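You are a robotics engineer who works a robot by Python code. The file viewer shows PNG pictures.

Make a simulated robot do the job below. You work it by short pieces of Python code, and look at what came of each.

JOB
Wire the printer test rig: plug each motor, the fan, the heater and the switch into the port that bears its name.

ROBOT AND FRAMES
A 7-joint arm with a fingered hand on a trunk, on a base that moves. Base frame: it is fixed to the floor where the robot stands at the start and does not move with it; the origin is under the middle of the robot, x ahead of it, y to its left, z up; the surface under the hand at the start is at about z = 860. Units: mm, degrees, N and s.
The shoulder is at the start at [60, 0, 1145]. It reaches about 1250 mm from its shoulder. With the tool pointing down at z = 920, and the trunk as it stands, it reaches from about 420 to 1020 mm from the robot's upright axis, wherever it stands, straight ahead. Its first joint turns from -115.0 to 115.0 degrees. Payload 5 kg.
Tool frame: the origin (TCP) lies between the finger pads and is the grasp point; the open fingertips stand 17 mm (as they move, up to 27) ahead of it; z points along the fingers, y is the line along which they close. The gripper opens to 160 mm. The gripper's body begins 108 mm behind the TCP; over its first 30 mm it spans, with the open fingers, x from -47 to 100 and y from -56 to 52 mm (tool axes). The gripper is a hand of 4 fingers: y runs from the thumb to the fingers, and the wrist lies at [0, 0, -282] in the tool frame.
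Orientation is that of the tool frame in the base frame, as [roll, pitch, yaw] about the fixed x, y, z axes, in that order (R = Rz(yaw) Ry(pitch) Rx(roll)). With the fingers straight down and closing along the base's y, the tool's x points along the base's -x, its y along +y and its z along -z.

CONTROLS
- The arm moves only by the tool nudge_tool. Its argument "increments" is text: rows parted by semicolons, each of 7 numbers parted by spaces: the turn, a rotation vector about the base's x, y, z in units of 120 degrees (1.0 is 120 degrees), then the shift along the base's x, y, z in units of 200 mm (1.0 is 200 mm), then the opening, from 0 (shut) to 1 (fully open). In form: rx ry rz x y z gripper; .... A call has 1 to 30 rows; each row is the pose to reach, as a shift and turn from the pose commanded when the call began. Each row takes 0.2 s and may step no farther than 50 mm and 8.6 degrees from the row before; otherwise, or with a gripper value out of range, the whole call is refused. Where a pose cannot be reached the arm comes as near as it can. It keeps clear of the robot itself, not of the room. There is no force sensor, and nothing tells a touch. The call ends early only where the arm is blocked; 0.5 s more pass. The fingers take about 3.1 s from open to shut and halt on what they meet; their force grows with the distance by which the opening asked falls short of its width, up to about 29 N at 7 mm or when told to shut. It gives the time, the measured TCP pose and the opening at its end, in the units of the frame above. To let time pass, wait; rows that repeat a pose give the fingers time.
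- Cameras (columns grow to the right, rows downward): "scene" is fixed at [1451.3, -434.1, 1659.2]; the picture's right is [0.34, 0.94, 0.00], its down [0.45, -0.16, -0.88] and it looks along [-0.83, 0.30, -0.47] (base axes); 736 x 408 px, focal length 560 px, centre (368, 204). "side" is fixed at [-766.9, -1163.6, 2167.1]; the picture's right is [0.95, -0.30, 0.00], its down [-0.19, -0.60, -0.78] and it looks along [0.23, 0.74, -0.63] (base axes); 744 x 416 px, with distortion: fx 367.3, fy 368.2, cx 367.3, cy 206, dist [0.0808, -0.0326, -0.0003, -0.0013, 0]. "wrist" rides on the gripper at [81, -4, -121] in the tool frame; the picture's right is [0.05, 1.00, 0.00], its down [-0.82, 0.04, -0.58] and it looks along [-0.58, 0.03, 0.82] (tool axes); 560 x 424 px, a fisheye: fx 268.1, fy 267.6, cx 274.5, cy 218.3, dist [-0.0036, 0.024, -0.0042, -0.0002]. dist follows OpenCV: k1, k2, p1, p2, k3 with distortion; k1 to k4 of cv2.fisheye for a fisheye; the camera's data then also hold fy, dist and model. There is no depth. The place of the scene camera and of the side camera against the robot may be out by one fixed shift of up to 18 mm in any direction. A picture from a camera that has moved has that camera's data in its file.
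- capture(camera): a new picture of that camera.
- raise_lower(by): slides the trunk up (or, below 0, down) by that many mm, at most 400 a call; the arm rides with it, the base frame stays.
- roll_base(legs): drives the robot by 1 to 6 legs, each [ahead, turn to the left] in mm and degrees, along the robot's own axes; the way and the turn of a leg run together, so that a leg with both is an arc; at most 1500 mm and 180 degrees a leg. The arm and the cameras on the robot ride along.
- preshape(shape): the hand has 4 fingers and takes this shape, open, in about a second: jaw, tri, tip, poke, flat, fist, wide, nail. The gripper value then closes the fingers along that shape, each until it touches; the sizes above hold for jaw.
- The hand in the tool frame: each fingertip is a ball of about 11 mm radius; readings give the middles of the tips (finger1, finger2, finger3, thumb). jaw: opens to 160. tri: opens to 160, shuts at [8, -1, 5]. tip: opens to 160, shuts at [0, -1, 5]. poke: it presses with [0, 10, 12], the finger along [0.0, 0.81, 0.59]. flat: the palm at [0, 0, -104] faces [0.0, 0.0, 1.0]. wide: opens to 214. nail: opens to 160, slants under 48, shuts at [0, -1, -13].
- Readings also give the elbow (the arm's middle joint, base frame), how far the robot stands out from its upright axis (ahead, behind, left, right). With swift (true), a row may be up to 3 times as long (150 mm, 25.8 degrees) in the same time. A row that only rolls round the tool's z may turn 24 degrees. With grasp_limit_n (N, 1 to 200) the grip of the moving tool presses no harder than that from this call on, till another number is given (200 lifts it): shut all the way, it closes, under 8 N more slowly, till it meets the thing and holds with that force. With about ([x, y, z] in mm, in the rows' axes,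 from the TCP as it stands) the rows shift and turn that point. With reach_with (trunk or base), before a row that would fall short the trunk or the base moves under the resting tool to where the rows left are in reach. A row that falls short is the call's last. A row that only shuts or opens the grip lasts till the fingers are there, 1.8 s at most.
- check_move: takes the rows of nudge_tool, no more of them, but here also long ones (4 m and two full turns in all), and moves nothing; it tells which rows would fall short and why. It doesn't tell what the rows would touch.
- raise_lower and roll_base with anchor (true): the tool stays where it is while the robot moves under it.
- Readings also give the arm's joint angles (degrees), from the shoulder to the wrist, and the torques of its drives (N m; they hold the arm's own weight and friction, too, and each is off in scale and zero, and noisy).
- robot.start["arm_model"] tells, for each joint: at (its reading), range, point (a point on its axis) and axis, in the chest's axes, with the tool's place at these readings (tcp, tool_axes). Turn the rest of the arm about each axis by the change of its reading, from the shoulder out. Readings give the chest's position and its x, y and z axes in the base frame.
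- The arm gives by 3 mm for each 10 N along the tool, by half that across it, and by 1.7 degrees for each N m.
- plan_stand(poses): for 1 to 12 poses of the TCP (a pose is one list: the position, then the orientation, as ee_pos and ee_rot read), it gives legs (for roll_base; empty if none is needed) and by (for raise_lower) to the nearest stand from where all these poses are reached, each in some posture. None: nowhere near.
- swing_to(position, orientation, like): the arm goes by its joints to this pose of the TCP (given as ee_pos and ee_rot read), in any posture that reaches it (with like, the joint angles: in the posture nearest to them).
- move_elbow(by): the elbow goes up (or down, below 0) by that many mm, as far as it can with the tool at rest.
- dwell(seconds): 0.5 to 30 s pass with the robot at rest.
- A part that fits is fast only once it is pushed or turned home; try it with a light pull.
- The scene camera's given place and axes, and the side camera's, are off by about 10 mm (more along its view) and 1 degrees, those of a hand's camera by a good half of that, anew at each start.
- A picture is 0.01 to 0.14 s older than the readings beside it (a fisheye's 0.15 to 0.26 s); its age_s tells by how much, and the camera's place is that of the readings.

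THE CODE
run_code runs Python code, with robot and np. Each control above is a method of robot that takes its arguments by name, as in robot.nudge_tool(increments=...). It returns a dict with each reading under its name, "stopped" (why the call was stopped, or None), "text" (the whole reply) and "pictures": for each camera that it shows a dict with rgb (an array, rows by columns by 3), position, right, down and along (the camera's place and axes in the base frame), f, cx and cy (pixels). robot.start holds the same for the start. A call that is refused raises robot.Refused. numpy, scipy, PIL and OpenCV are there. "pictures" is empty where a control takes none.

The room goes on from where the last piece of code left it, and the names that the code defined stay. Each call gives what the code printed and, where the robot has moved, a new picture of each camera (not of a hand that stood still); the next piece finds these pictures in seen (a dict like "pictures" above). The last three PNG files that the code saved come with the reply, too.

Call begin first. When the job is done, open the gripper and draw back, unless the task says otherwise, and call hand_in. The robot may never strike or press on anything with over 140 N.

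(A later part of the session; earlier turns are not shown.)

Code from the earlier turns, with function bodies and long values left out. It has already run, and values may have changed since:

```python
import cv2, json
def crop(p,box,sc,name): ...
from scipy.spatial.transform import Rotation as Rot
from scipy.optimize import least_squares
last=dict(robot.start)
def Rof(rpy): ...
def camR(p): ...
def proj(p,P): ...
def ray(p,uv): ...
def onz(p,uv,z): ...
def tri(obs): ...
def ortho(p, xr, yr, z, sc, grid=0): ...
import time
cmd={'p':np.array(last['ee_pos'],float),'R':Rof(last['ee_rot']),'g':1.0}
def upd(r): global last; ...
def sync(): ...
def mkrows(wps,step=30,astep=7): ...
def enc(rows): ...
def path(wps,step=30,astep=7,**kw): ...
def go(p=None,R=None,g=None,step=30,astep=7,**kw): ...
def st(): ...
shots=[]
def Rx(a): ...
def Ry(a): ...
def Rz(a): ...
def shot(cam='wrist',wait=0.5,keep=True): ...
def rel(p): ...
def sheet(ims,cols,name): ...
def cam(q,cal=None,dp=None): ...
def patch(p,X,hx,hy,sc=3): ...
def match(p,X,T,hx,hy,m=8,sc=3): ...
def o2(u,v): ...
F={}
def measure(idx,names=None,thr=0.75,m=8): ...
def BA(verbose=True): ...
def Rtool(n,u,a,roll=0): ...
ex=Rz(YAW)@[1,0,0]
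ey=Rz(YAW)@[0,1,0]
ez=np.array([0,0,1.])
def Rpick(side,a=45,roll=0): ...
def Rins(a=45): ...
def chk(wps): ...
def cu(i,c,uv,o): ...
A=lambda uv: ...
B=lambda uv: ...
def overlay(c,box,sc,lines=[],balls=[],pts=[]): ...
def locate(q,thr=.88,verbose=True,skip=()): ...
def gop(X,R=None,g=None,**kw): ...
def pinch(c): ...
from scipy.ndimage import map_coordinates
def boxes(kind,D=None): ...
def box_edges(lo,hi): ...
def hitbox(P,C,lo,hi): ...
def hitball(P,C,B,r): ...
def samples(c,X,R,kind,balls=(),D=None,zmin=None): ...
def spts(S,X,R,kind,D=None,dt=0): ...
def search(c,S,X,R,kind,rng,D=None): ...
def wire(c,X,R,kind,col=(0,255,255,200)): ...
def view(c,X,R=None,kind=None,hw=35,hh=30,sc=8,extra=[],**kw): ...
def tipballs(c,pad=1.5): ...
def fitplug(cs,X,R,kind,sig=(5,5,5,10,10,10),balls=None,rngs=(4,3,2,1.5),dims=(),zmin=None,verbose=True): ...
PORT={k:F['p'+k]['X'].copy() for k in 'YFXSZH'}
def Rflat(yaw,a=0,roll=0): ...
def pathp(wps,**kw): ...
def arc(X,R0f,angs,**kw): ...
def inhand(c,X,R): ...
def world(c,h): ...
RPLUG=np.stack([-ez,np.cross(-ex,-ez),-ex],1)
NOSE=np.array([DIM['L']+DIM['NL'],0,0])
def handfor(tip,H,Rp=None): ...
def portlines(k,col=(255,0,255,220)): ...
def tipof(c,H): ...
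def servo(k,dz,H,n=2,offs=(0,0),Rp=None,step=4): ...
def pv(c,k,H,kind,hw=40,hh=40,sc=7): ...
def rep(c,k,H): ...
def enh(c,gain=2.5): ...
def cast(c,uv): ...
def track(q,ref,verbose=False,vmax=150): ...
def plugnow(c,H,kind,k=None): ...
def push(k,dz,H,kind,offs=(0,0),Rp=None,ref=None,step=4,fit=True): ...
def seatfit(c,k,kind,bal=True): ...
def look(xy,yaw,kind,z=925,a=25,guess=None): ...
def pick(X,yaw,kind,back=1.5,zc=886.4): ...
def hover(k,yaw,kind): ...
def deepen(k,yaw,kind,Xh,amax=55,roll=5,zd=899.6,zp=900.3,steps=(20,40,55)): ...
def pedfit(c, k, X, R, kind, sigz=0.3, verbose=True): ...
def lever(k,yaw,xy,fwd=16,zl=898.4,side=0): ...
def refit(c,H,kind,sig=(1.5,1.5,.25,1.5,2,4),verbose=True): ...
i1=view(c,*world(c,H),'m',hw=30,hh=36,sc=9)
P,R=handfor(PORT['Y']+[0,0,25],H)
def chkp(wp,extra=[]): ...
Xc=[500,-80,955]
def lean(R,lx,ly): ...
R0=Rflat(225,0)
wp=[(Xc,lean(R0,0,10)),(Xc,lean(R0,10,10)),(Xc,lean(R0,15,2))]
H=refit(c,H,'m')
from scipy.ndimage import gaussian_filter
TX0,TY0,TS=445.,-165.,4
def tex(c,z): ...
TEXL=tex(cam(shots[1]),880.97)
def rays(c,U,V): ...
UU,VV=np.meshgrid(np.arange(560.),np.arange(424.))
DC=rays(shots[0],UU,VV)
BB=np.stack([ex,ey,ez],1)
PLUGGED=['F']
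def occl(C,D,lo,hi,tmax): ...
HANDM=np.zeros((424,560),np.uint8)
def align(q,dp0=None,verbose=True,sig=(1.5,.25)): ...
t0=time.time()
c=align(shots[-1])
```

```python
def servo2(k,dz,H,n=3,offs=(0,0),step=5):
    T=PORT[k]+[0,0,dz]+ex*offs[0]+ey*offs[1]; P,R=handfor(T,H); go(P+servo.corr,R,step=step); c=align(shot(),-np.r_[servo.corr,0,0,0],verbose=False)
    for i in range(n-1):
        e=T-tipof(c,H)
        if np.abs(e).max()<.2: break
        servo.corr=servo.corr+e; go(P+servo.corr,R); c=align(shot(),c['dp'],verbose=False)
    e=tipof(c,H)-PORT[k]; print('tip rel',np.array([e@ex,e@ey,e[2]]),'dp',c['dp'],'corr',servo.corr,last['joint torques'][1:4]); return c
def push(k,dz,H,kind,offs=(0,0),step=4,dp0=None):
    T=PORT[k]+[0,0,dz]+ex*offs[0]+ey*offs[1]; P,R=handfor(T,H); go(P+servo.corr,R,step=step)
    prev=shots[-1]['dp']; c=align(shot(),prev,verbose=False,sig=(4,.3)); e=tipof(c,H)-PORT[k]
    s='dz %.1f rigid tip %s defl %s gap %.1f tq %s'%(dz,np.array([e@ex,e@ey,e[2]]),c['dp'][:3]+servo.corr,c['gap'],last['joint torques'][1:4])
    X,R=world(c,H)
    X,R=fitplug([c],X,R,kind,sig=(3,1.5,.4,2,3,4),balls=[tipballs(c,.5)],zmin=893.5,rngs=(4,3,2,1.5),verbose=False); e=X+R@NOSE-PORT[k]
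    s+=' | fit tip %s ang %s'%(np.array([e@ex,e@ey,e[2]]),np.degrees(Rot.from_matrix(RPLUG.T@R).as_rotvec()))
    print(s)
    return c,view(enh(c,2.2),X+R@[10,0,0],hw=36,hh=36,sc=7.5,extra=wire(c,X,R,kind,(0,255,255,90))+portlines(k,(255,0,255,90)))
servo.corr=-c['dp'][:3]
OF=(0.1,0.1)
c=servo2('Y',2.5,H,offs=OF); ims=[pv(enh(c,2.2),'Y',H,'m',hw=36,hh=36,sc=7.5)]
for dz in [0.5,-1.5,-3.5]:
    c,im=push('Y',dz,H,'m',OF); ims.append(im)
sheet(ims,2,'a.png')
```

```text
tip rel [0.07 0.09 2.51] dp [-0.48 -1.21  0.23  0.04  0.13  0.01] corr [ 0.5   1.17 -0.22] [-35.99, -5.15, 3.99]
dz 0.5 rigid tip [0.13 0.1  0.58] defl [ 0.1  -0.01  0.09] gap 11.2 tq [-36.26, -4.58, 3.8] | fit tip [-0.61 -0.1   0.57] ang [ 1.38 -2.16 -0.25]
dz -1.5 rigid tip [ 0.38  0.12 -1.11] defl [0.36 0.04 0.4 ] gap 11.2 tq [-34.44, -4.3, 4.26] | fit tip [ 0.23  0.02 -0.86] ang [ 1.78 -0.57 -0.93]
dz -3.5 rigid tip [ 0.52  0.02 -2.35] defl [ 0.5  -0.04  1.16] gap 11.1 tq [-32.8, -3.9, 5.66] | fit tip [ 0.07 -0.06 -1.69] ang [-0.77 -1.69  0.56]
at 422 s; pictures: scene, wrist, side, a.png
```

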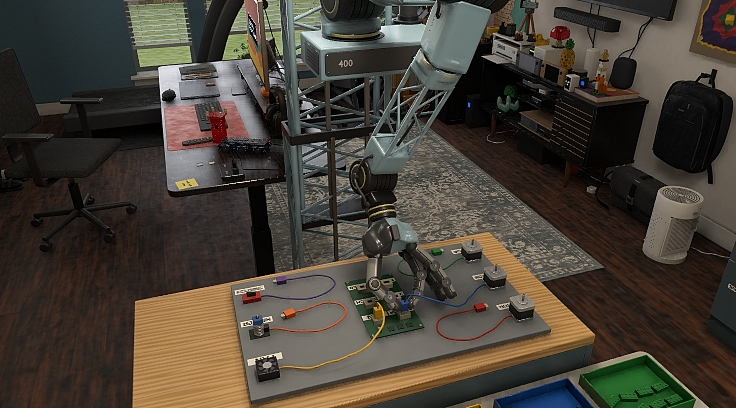

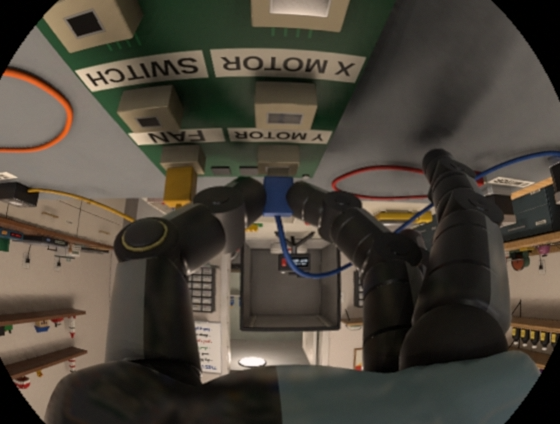

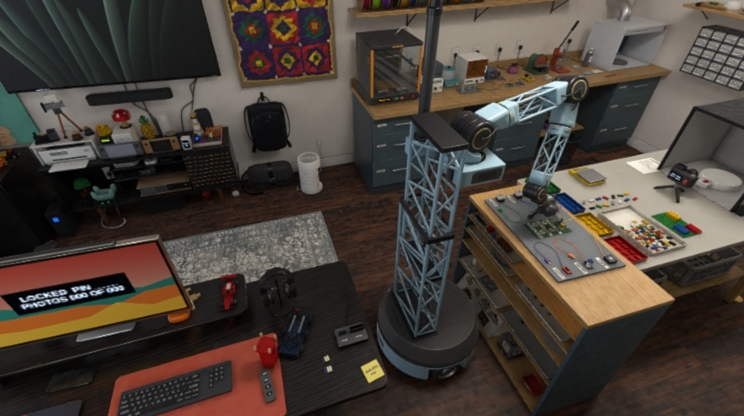

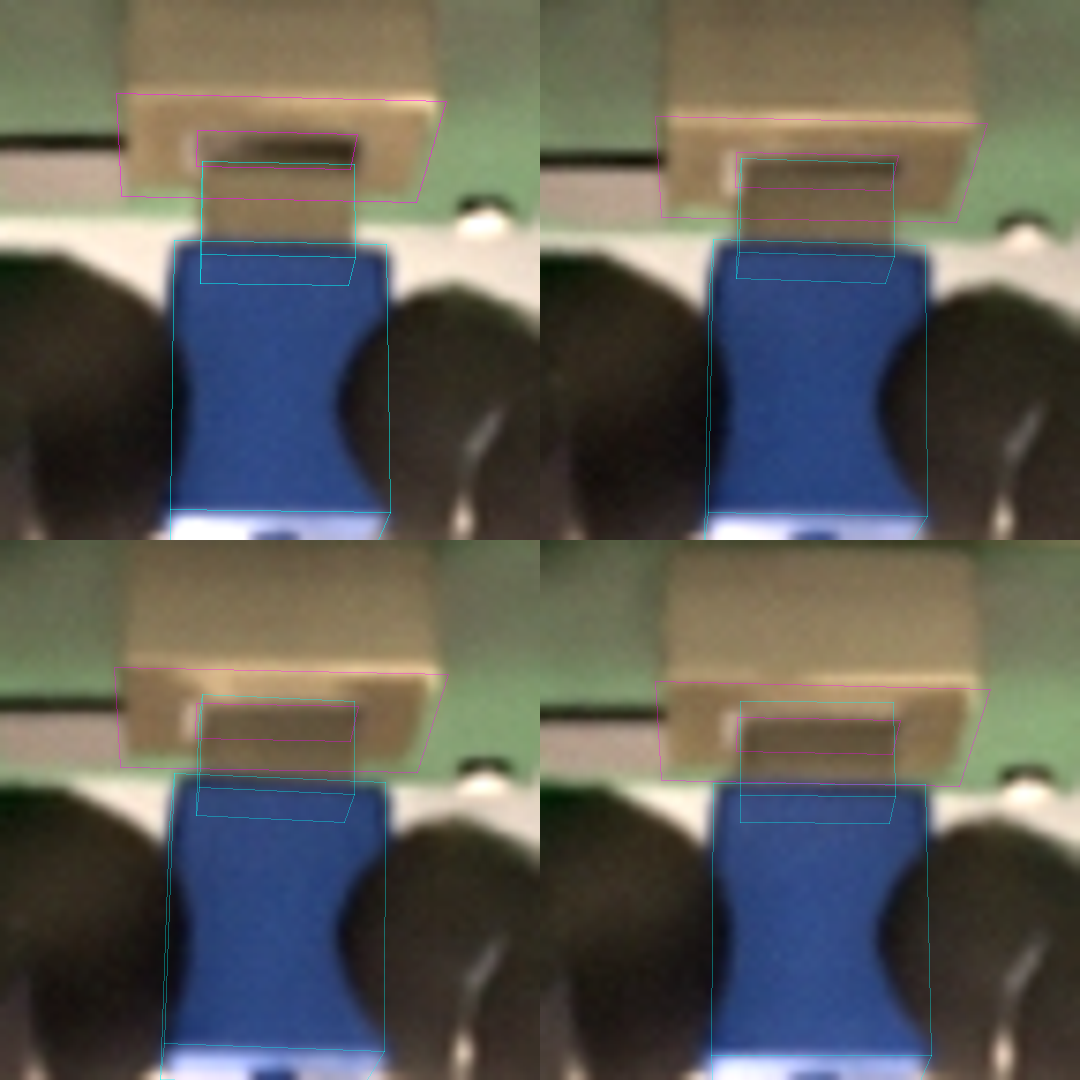

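```python
ims=[]
for dz in [-5.5,-7,-8.5,-10]:
    c,im=push('Y',dz,H,'m',OF); ims.append(im)
    if c['dp'][2]+servo.corr[2]>5.5: break
sheet(ims,2,'a.png'); print(c['tips'])
```

```text
dz -5.5 rigid tip [ 0.5  -0.17 -3.76] defl [ 0.47 -0.23  1.74] gap 11.2 tq [-31.87, -3.04, 5.24] | fit tip [ 0.55  0.36 -2.96] ang [-0.4  -0.07 -0.81]
dz -7.0 rigid tip [ 0.49  0.12 -4.47] defl [0.47 0.05 2.54] gap 11.6 tq [-32.41, -2.37, 4.25] | fit tip [ 0.4  -0.28 -3.37] ang [ 0.88 -0.35 -0.47]
dz -8.5 rigid tip [ 0.46  0.04 -5.12] defl [ 0.43 -0.01  3.39] gap 11.6 tq [-30.46, -3.69, 5.21] | fit tip [ 0.7   0.46 -6.99] ang [ 0.84  0.71 -0.62]
dz -10.0 rigid tip [ 0.12 -0.21 -7.58] defl [ 0.02 -0.26  2.42] gap 11.9 tq [-30.62, -2.92, 4.13] | fit tip [ 0.06 -0.11 -8.91] ang [ 0.46 -0.16  1.02]
[[29.3, 94.4, 4.0], [-0.5, 13.2, 4.6], [-29.4, 95.4, 5.2], [-0.2, -16.8, 2.8]]
at 426 s; pictures: scene, wrist, side, a.png
```

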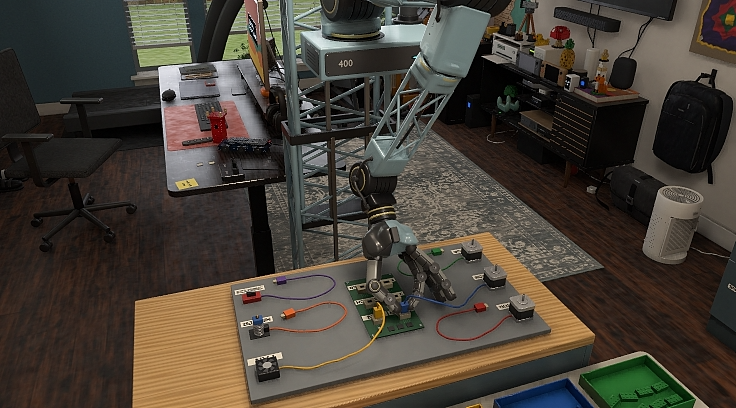

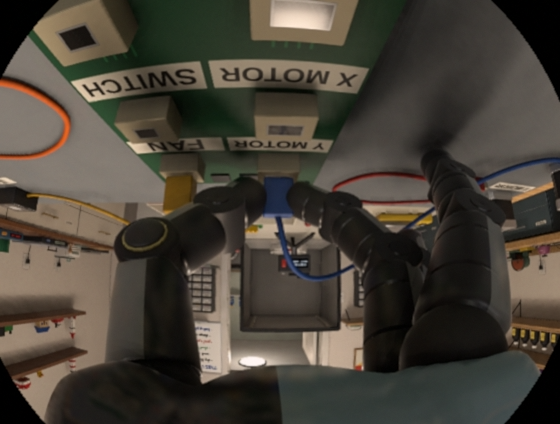

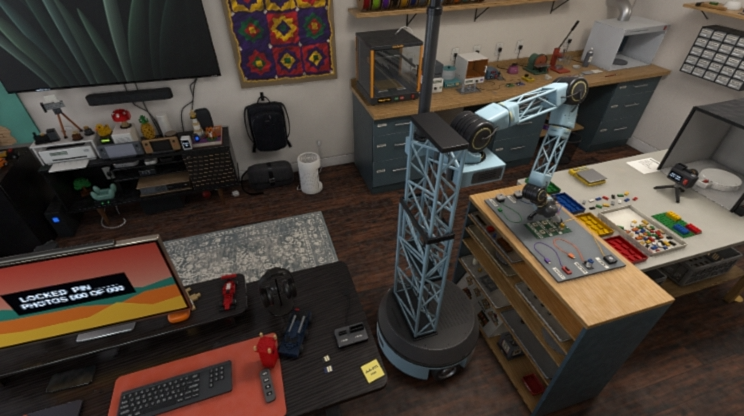

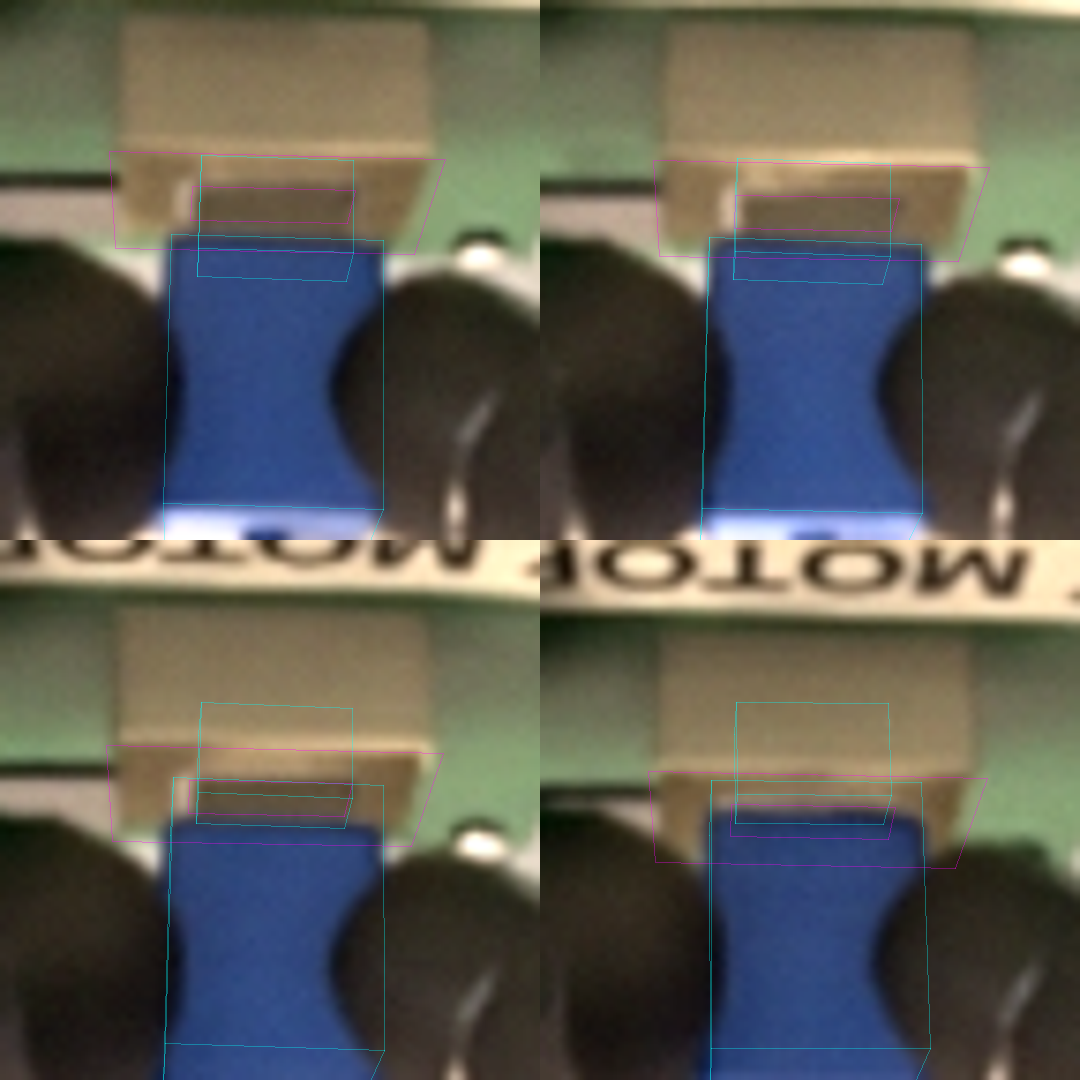

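```python
def finish(k,H,kind,OF,dzs=(-12,-7.5,-4.5,-7)):
    ims=[]
    for i,dz in enumerate(dzs):
        T=PORT[k]+[0,0,dz]+ex*OF[0]+ey*OF[1]; P,R=handfor(T,H); go(P+servo.corr,R,step=1.5)
        c=align(shot(),shots[-2]['dp'],verbose=False,sig=(4,.3)); print(dz,'defl',c['dp'][:3]+servo.corr,'seat',seatfit(c,k,kind)[2],c['gap'],last['joint torques'][1:4])
        if i in(0,2): ims.append(view(enh(c,2.2),PORT[k]+[0,0,9],hw=36,hh=36,sc=7.5))
    go(g=.17); c=align(shot(wait=1),shots[-2]['dp'],verbose=False); print('released seat',seatfit(c,k,kind)[2])
    ims.append(view(enh(c,2.2),PORT[k]+[0,0,9],hw=36,hh=36,sc=7.5)); sheet(ims,3,'a.png')
    if k not in PLUGGED: PLUGGED.append(k)
    return c
c=finish('Y',H,'m',OF)
go(cmd['p']-cmd['R'][:,2]*45,step=8)
```

```text
-12 defl [ 0.28 -0.11  3.78] seat [-0.   -0.27  0.95] 12.5 [-28.44, -2.39, 5.94]
-7.5 defl [-0.49 -0.13  1.28] seat [-0.02  0.09 -0.35] 12.3 [-36.43, -3.7, 2.8]
-4.5 defl [-1.21  0.16  0.3 ] seat [-0.1   0.54  0.61] 11.7 [-39.98, -5.49, 2.98]
-7 defl [-0.47  0.11  1.04] seat [-0.03  0.52 -0.03] 11.7 [-36.69, -3.61, 4.14]
released seat [-0.13  0.49  0.38]
at 435 s; pictures: scene, wrist, side, a.png
```

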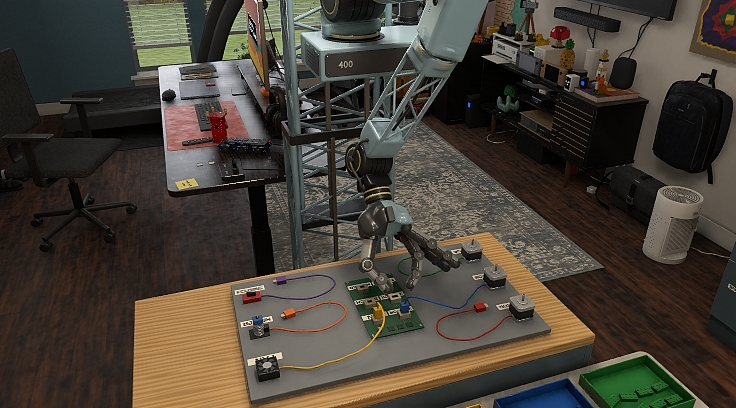

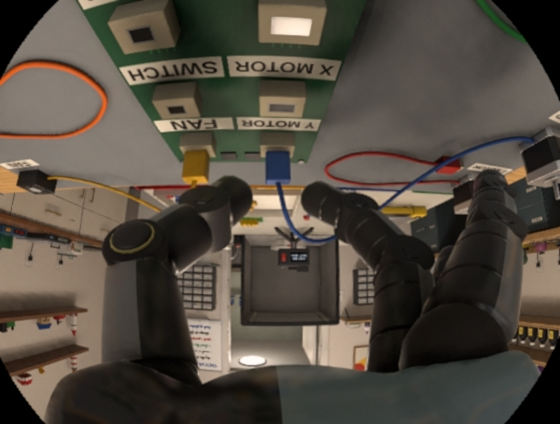

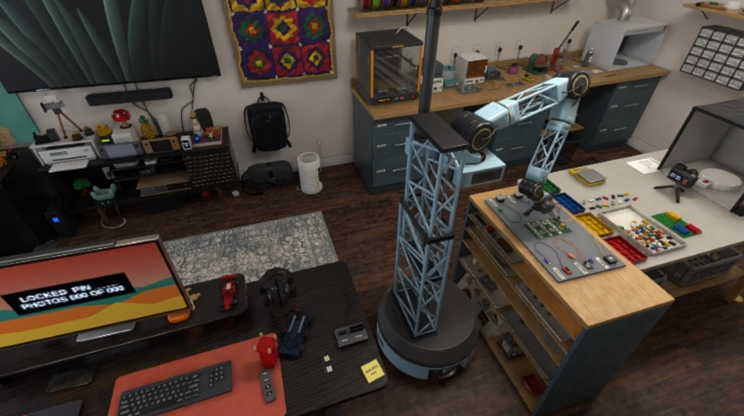

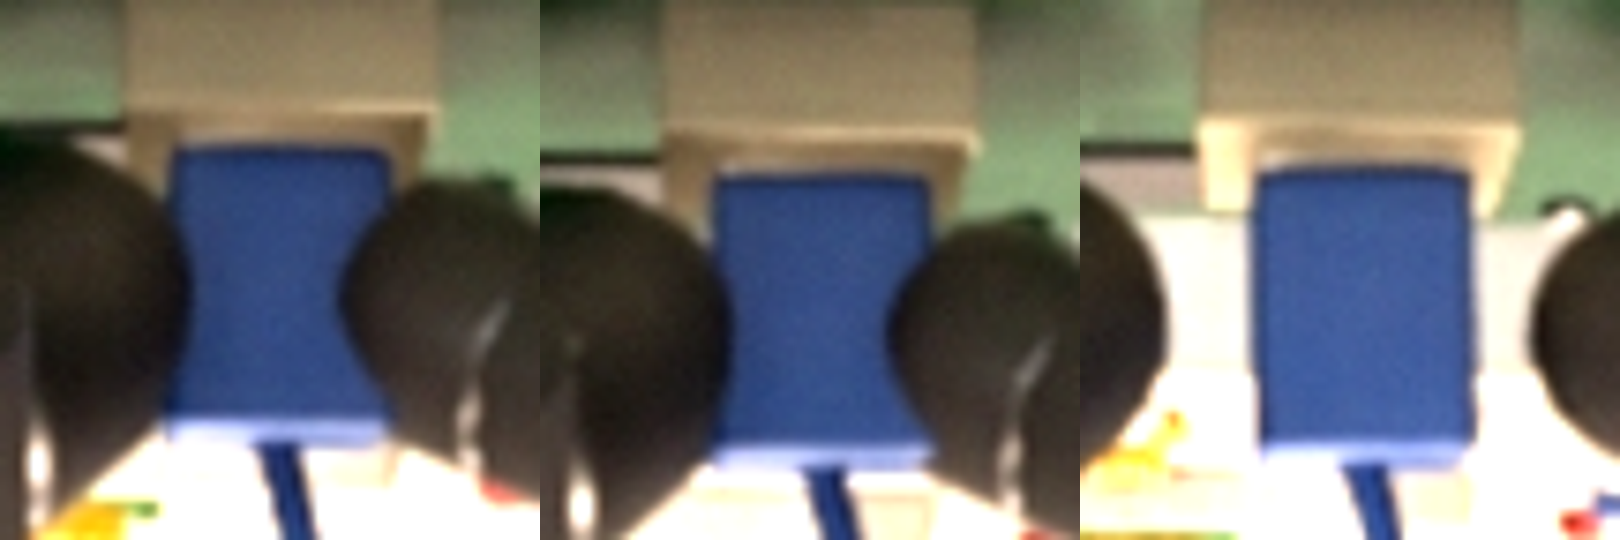

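```python
go([570,-60,1020],Rins(75),step=15); go([580,10,1020],Rflat(135,15),step=15); go([600,40,1020],Rflat(88.55,25),g=.5,step=15); st()
c=locate(shot()); ortho(c,(380,740),(-120,220),880,3,20).save('a.png')
```

```text
t 440.5 pos [600.6, 38.5, 1020.1] rot [-179.9, -25.1, 88.7] err [ 0.6 -1.5  0.1] [0.1  0.09 0.19] gap 79.1 q [31.8, 57.4, 27.1, 117.5, 6.5, 14.7, -20.2]
loc ['s1', 's2', 'lY', 'lF', 'lX', 'lS', 'pX', 'pS', 'pZ', 'pH', 'mY', 'mX'] dp [ 0.42 -1.51 -0.39  0.02  0.02  0.23] meas [ 0.7 -1.8 -0.1] rms 0.06702339525753095
at 441 s; pictures: scene, wrist, side, a.png
```

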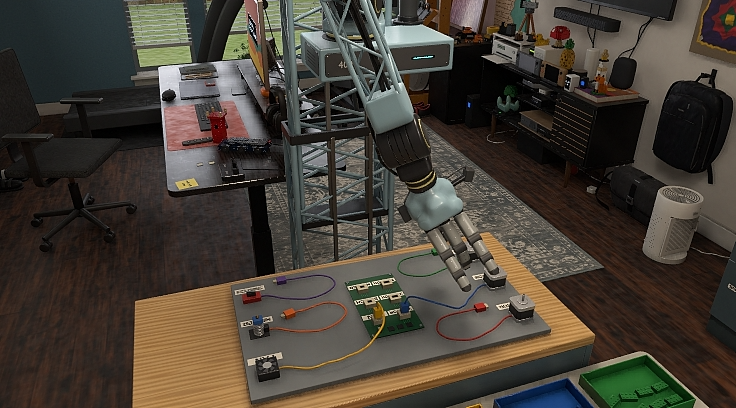

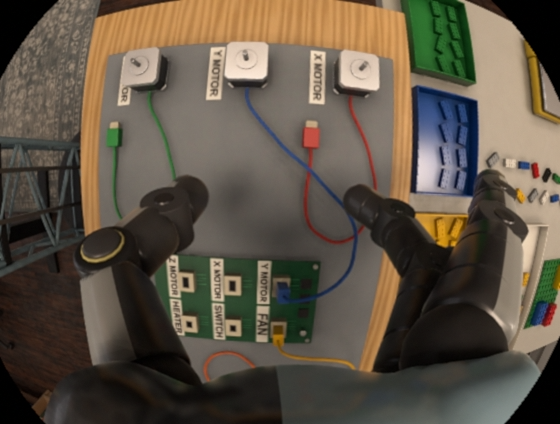

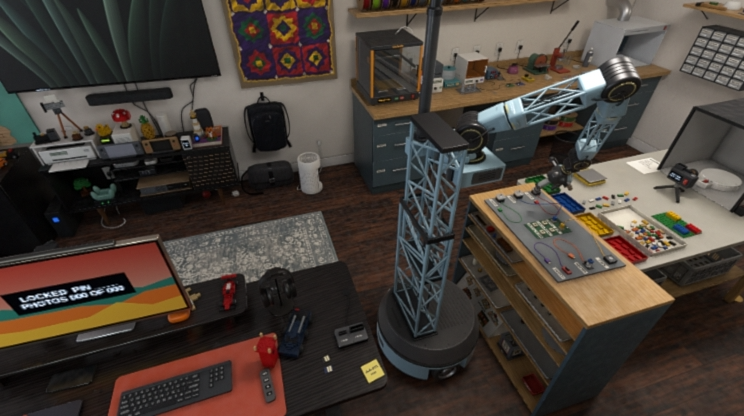

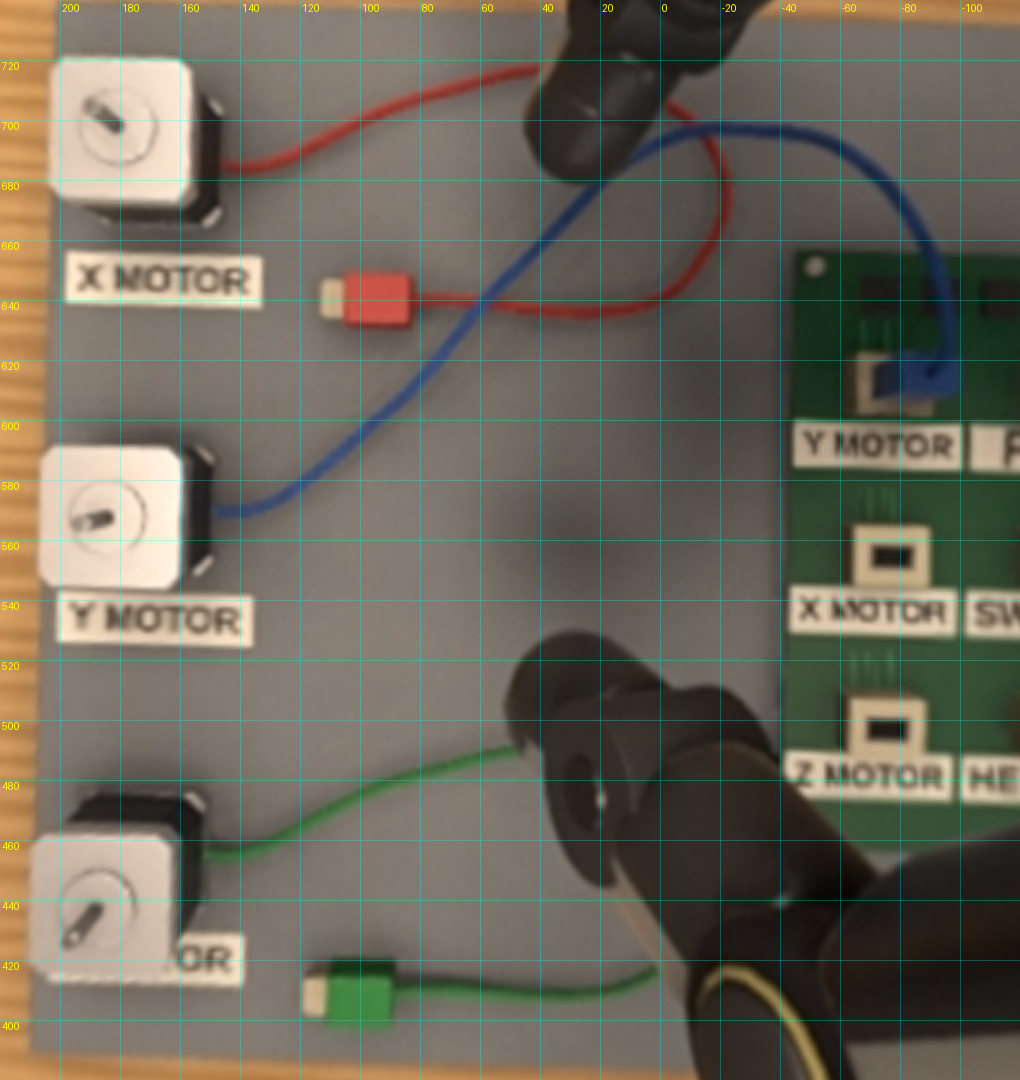

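```python
c,Xp,yw=look([640,94],88.55,'m')
R=Rflat(yw,0); T=Xp-1.0*R[:,0]+0.6*R[:,1]
gop([T[0],T[1],925],R,.15,step=10); gop([T[0],T[1],901],step=8); c=locate(shot())
e=(np.array([T[0],T[1],901])-pinch(c)); e[2]=np.clip(e[2],-.7,.7)
gop(np.array([T[0],T[1],892])+e,step=4); c=locate(shot()); print(pinch(c),c['gap'])
view(enh(c,2.2),Xp,Rz(yw),'m',hw=70,hh=55,sc=8).save('b.png')
```

```text
loc ['s1', 'mX'] dp [ 0.54 -0.54 -0.01 -0.02 -0.01  0.23] meas [-0.44 -0.32  0.3 ] rms 0.020770916554792854
fit [639.49  94.03 881.  ] d [ 0.01  0.51 -0.   -0.   -0.01 -0.34] sd [0.15 0.11 0.1  0.3  0.3  0.7 ] med 0.12364666419208772 85
yaw 88.20874323779624
loc ['s1', 'mX'] dp [-0.23 -0.4  -0.34  0.01  0.01  0.06] meas [ 0.25 -0.26 -1.2 ] rms 0.010028822423296481
loc ['s1', 'mX'] dp [-0.13 -0.69 -0.06 -0.    0.    0.08] meas [-0.49 -0.96  0.46] rms 0.011705878874057262
[640.15  92.71 892.28] 25.7
at 449 s; pictures: scene, wrist, side, a.png, b.png
```

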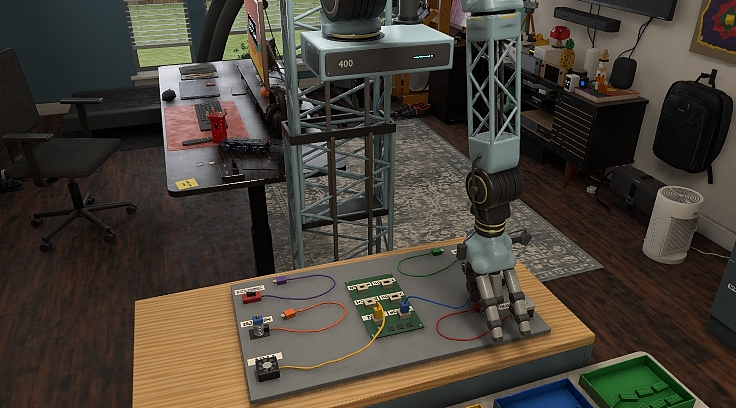

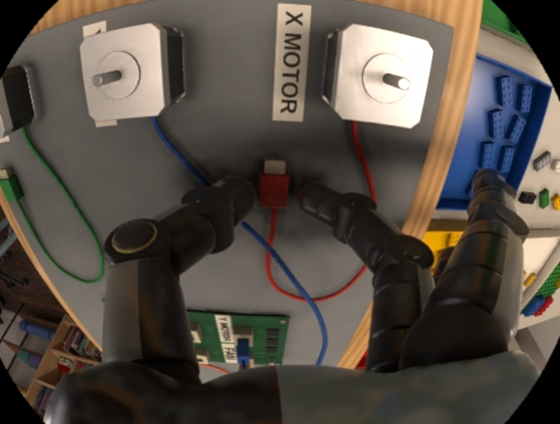

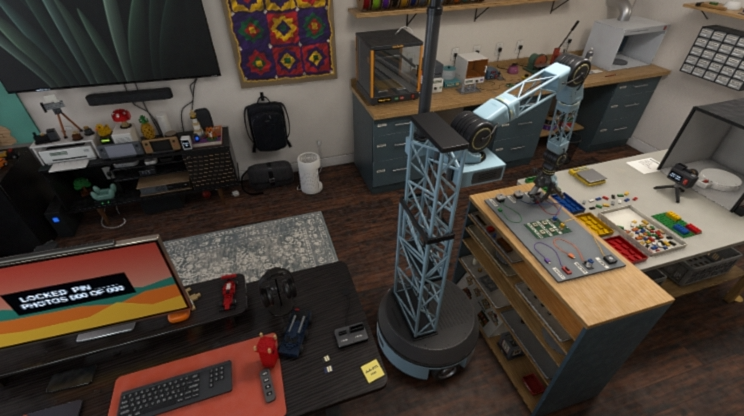

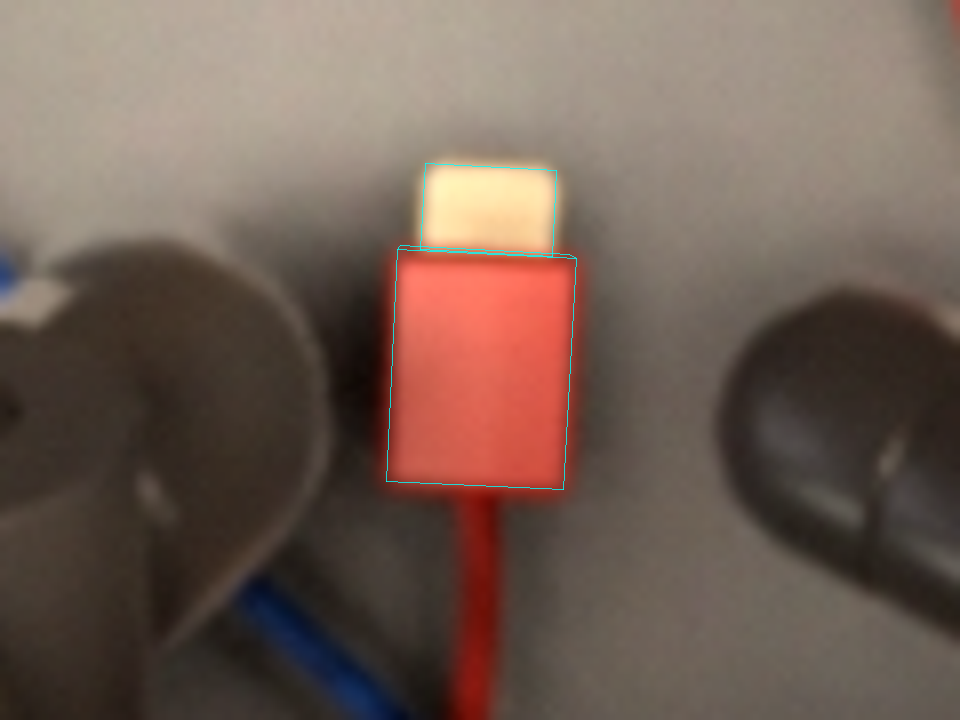

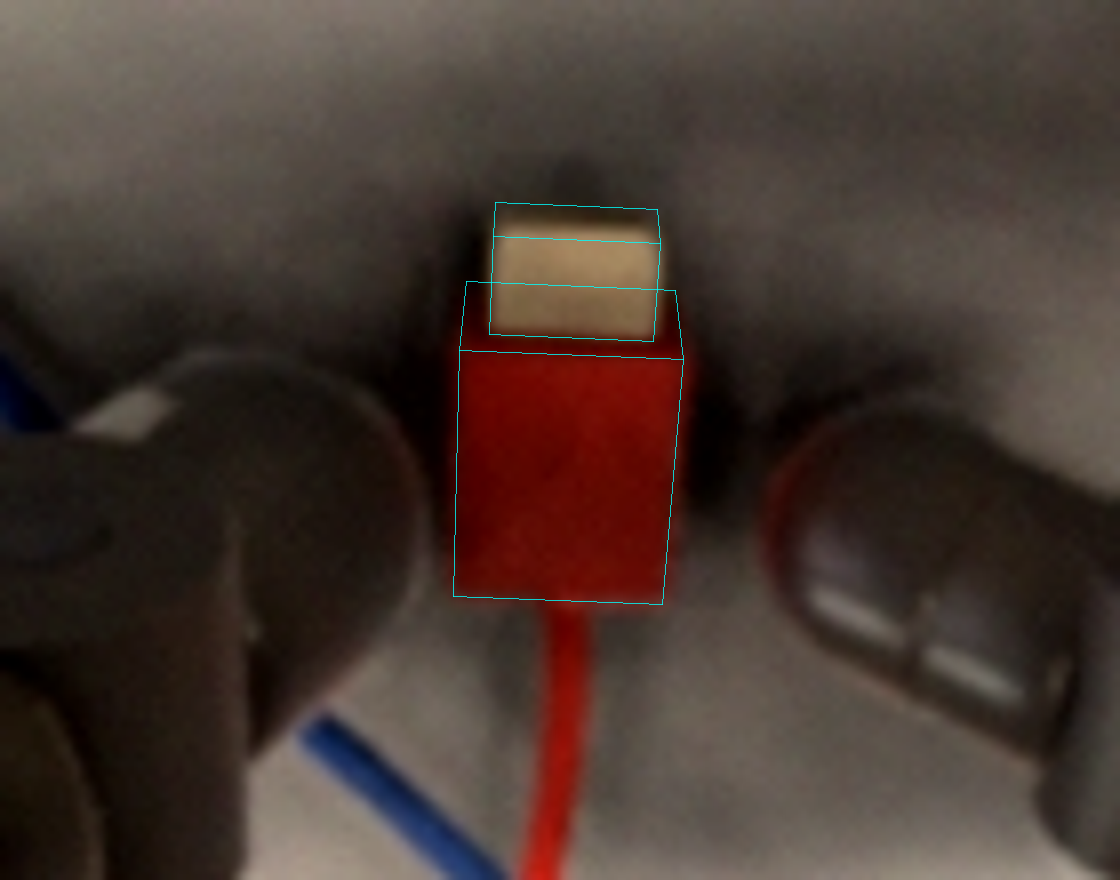

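```python
B0=np.array([T[0],T[1],0])+e
gop(B0+[0,9,892],step=3); gop(B0+[0,9,888.2],step=2); gop(B0+[0,0,888.2],step=2); gop(B0+[-.6,0,886.3],step=1)
c=locate(shot()); print('down',pinch(c),c['tp']-c['cp'],last['joint torques']); ims=[view(enh(c,2),Xp,Rz(yw),'m',hw=56,hh=48,sc=5)]
go(g=.04,grasp_limit_n=5); c=locate(shot(wait=1),verbose=False); print(c['gap'],c['tips'],pinch(c)); ims.append(view(enh(c,2),Xp,Rz(yw),'m',hw=56,hh=48,sc=5))
go(cmd['p']+[0,4,6],step=3); go(cmd['p']+[0,10,12],step=5); c=locate(shot(wait=1),verbose=False); print(c['gap'],c['tips']); ims.append(view(enh(c,2),Xp+[0,14,17],Rz(yw),'m',hw=56,hh=48,sc=5))
sheet(ims,3,'a.png')
```

```text
loc ['s1', 'mX'] dp [ 0.34 -0.66  0.99 -0.05 -0.    0.05] meas [-0.19 -1.06  1.36] rms 0.012081825712140379
down [640.03  92.74 887.63] [-0.19 -1.06  1.36] [0.6, -40.76, 0.03, -2.37, -0.14, -0.26, 0.35]
13.4 [[30.2, 102.0, 1.1], [0.1, 16.0, 5.9], [-30.3, 100.1, 1.9], [0.1, -19.0, 4.2]] [639.31  92.81 888.09]
12.9 [[30.2, 102.0, 1.1], [-0.2, 17.5, 6.5], [-30.3, 100.1, 1.9], [0.1, -19.0, 4.2]]
at 459 s; pictures: scene, wrist, side, a.png
```

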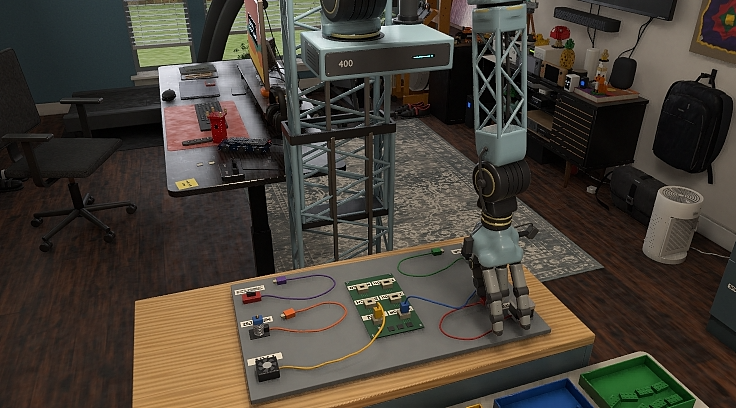

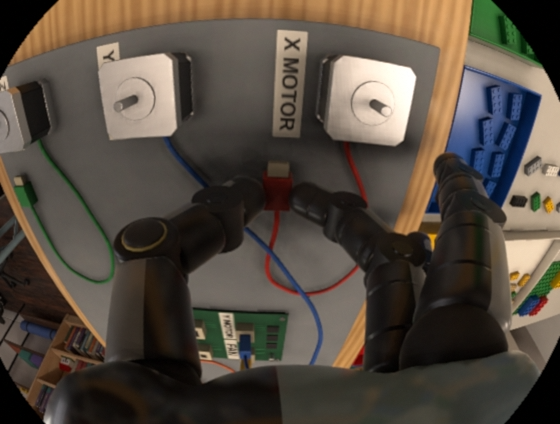

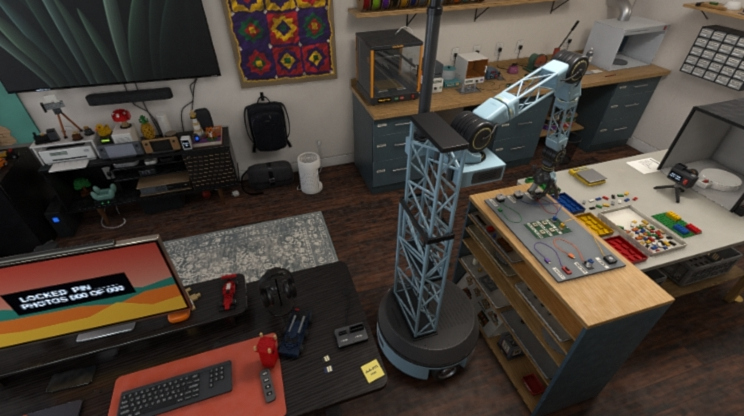

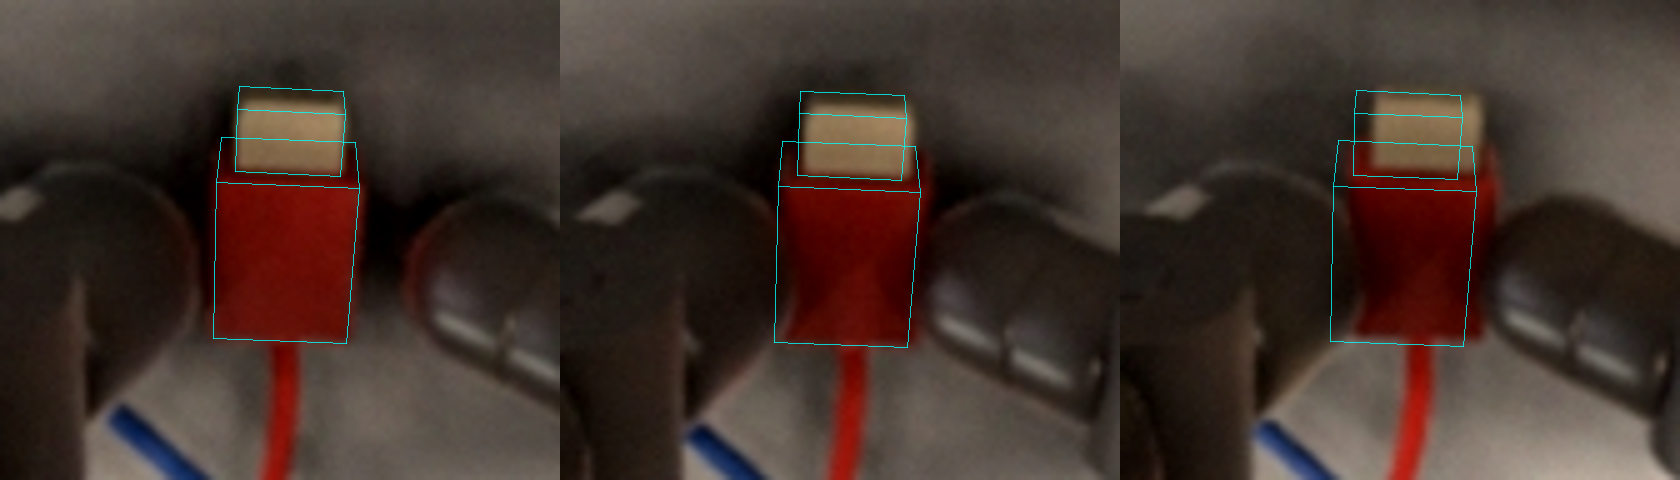

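```python
ims=[]
for w in (1,4):
    c=locate(shot(wait=w),verbose=False)
    Xh,Rh=fitplug([c],c['P']+c['R']@[1.2,0.5,11.9],Rz(yw),'m',sig=(2,3,1,12,6,5),balls=[tipballs(c)]); print(c['gap'],(Xh-c['P'])@c['R'],Rot.from_matrix(Rh).as_euler('xyz',degrees=True))
    ims+=[view(enh(c,2.2),Xh,hw=30,hh=32,sc=7),view(enh(c,2.2),Xh,Rh,'m',hw=30,hh=32,sc=7)]
sheet(ims,4,'a.png')
```

```text
fit [641.31 108.72 897.67] d [ 0.27  1.08 -0.59  3.59  5.31 -1.5 ] sd [0.6  0.31 0.88 2.09 1.95 1.38] med 0.22495191078654778 78
12.9 [ 1.47 -0.58 12.49] [ 3.53  5.36 86.87]
fit [641.35 108.63 897.65] d [ 0.21  1.05 -0.67  3.65  5.6  -1.38] sd [0.6  0.3  0.87 2.07 1.96 1.34] med 0.21282846044351672 78
12.9 [ 1.41 -0.55 12.57] [ 3.6   5.64 87.01]
at 464 s; pictures: scene, wrist, side, a.png
```

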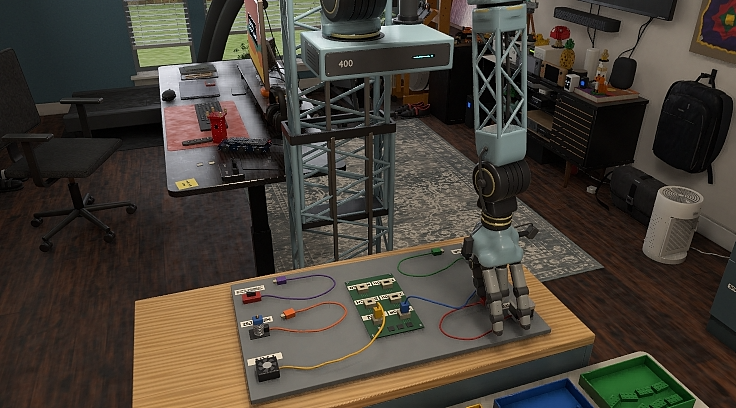

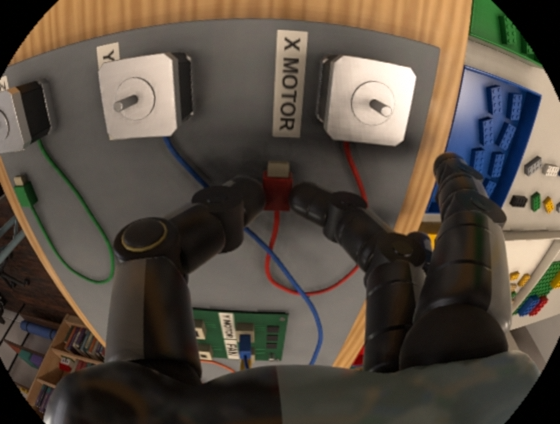

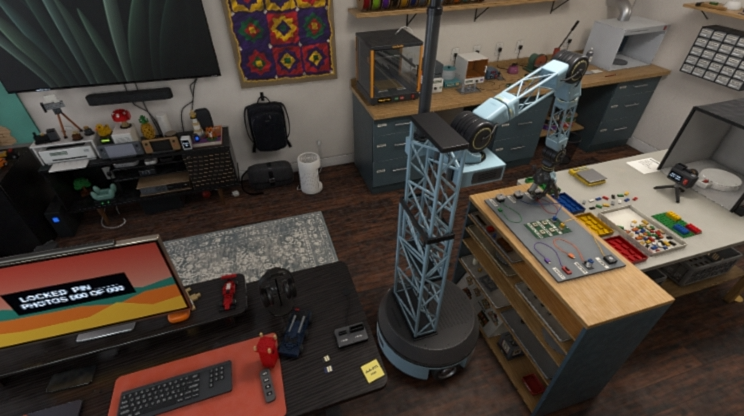

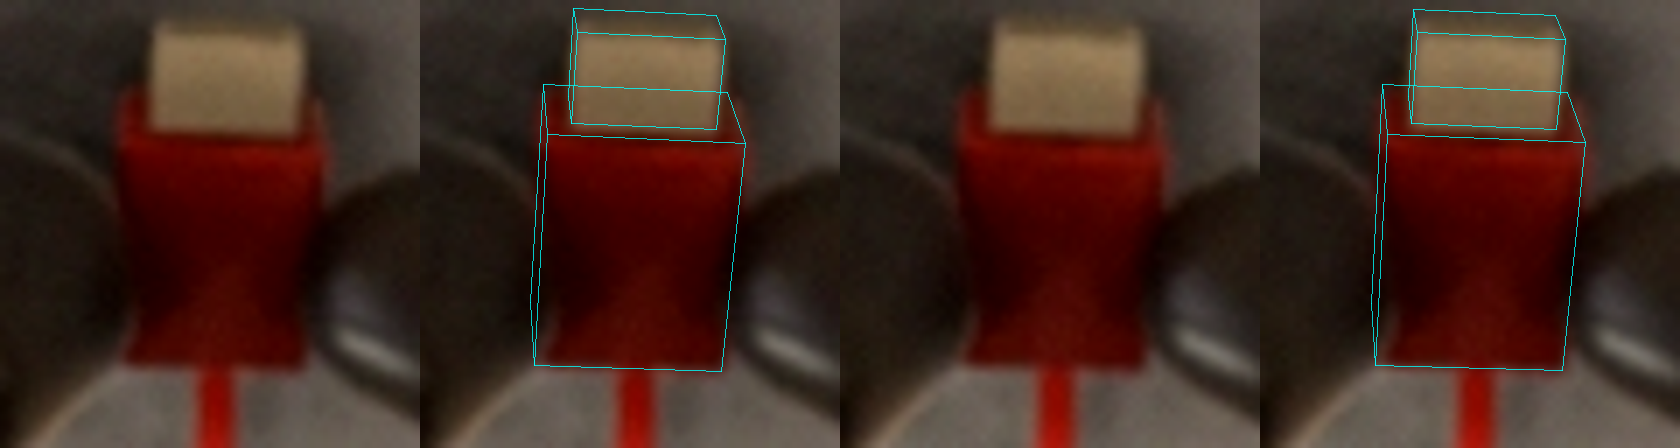

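```python
R=Rflat(88.2)
wp=[([640,120,952],R),([640,200,975],R),([645,235,1020],R)]
if chkp(wp): pathp(wp,step=8)
c=locate(shot(),verbose=False); print(c['gap']); st()
sc_=shot('scene',0); crop(sc_,(330,200,570,360),5,'a.png')
```

```text
every row is in reach
12.7
t 469.7 pos [646.9, 234.2, 1025.0] rot [-180.0, -0.2, 88.2] err [ 0.4  -0.75 -0.3 ] [ 0.2  -0.01  0.  ] gap 12.7 q [-22.1, 53.1, -0.5, 105.7, 1.6, 21.2, 22.1]
at 470 s; pictures: scene, wrist, side, a.png
```

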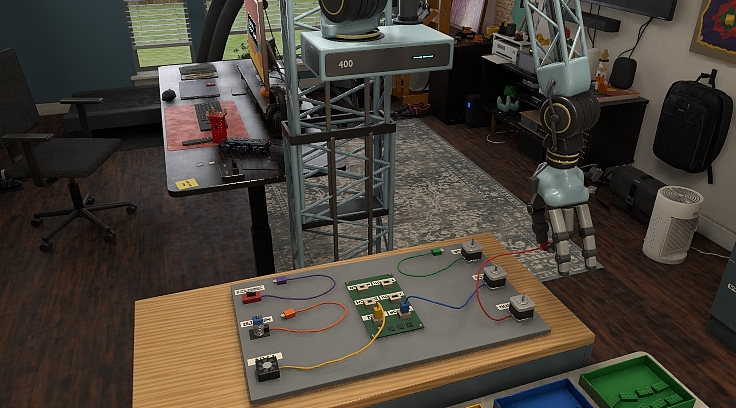

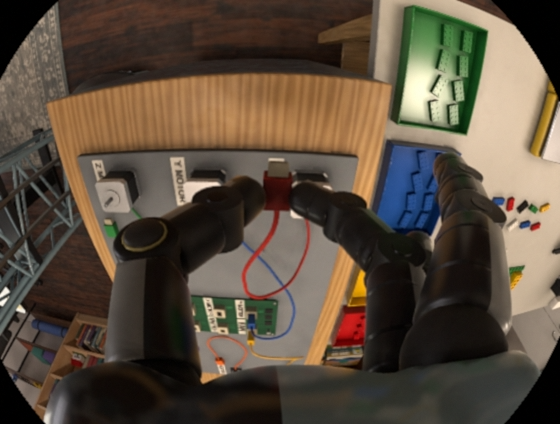

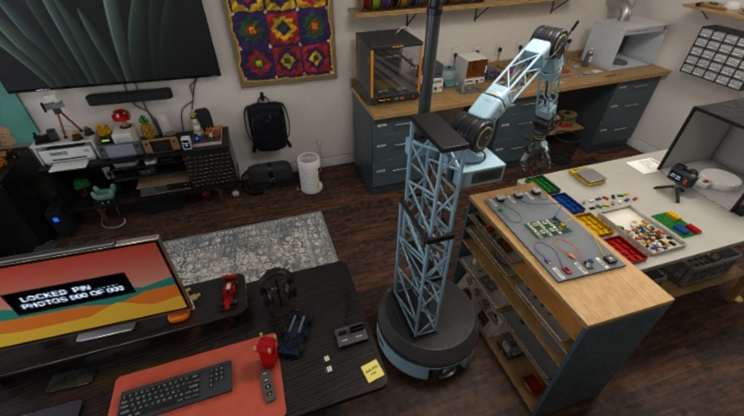

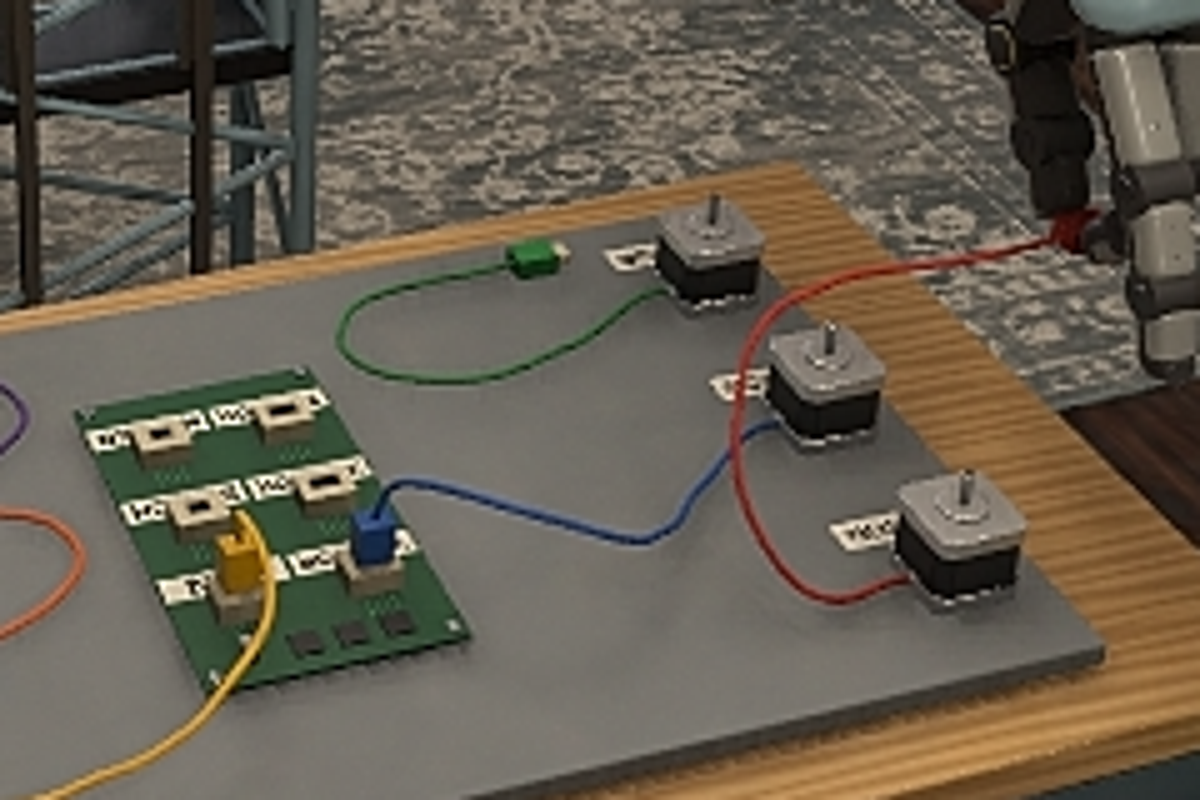

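```python
wp=[([600,160,1045],Rflat(125)),([555,70,1045],Rflat(175)),([525,-5,1010],Rflat(220)),([508,-50,965],Rflat(255)),([502,-69,935],Rflat(268.55))]
if chkp(wp+[([501,-70,901],Rflat(268.55)),([501,-70,901],Rflat(268.55,55,5))]):
    pathp(wp,step=10,astep=5); st(); c,Xh,Rh=hover('Z',268.55,'m')
```

```text
every row is in reach
t 479.4 pos [501.0, -69.8, 939.8] rot [-179.7, -0.1, -91.5] err [ 0.5  -0.84 -0.5 ] [-0.11 -0.3  -0.05] gap 12.7 q [-13.1, 61.7, -22.6, 127.6, -69.5, -21.1, -108.4]
loc ['s1', 's2', 's4', 'lY', 'lF', 'lS', 'pS'] dp [-0.57 -1.3  -0.37  0.06 -0.18 -0.05] meas [-0.15 -1.77  0.6 ] rms 0.0950234968196557
12.7 [[30.2, 102.0, 1.1], [-0.2, 17.5, 6.5], [-30.3, 100.1, 1.9], [0.1, -19.0, 4.2]]
fit [499.47 -72.64 905.16] d [-0.19 -0.81  0.13  1.91  3.45 -1.56] sd [0.3  0.22 0.49 1.65 2.23 1.  ] med 0.1417949432442916 79
[ 1.31 -0.39 11.77] [  1.87   3.48 -92.96]
at 481 s; pictures: scene, wrist, side, a.png
```

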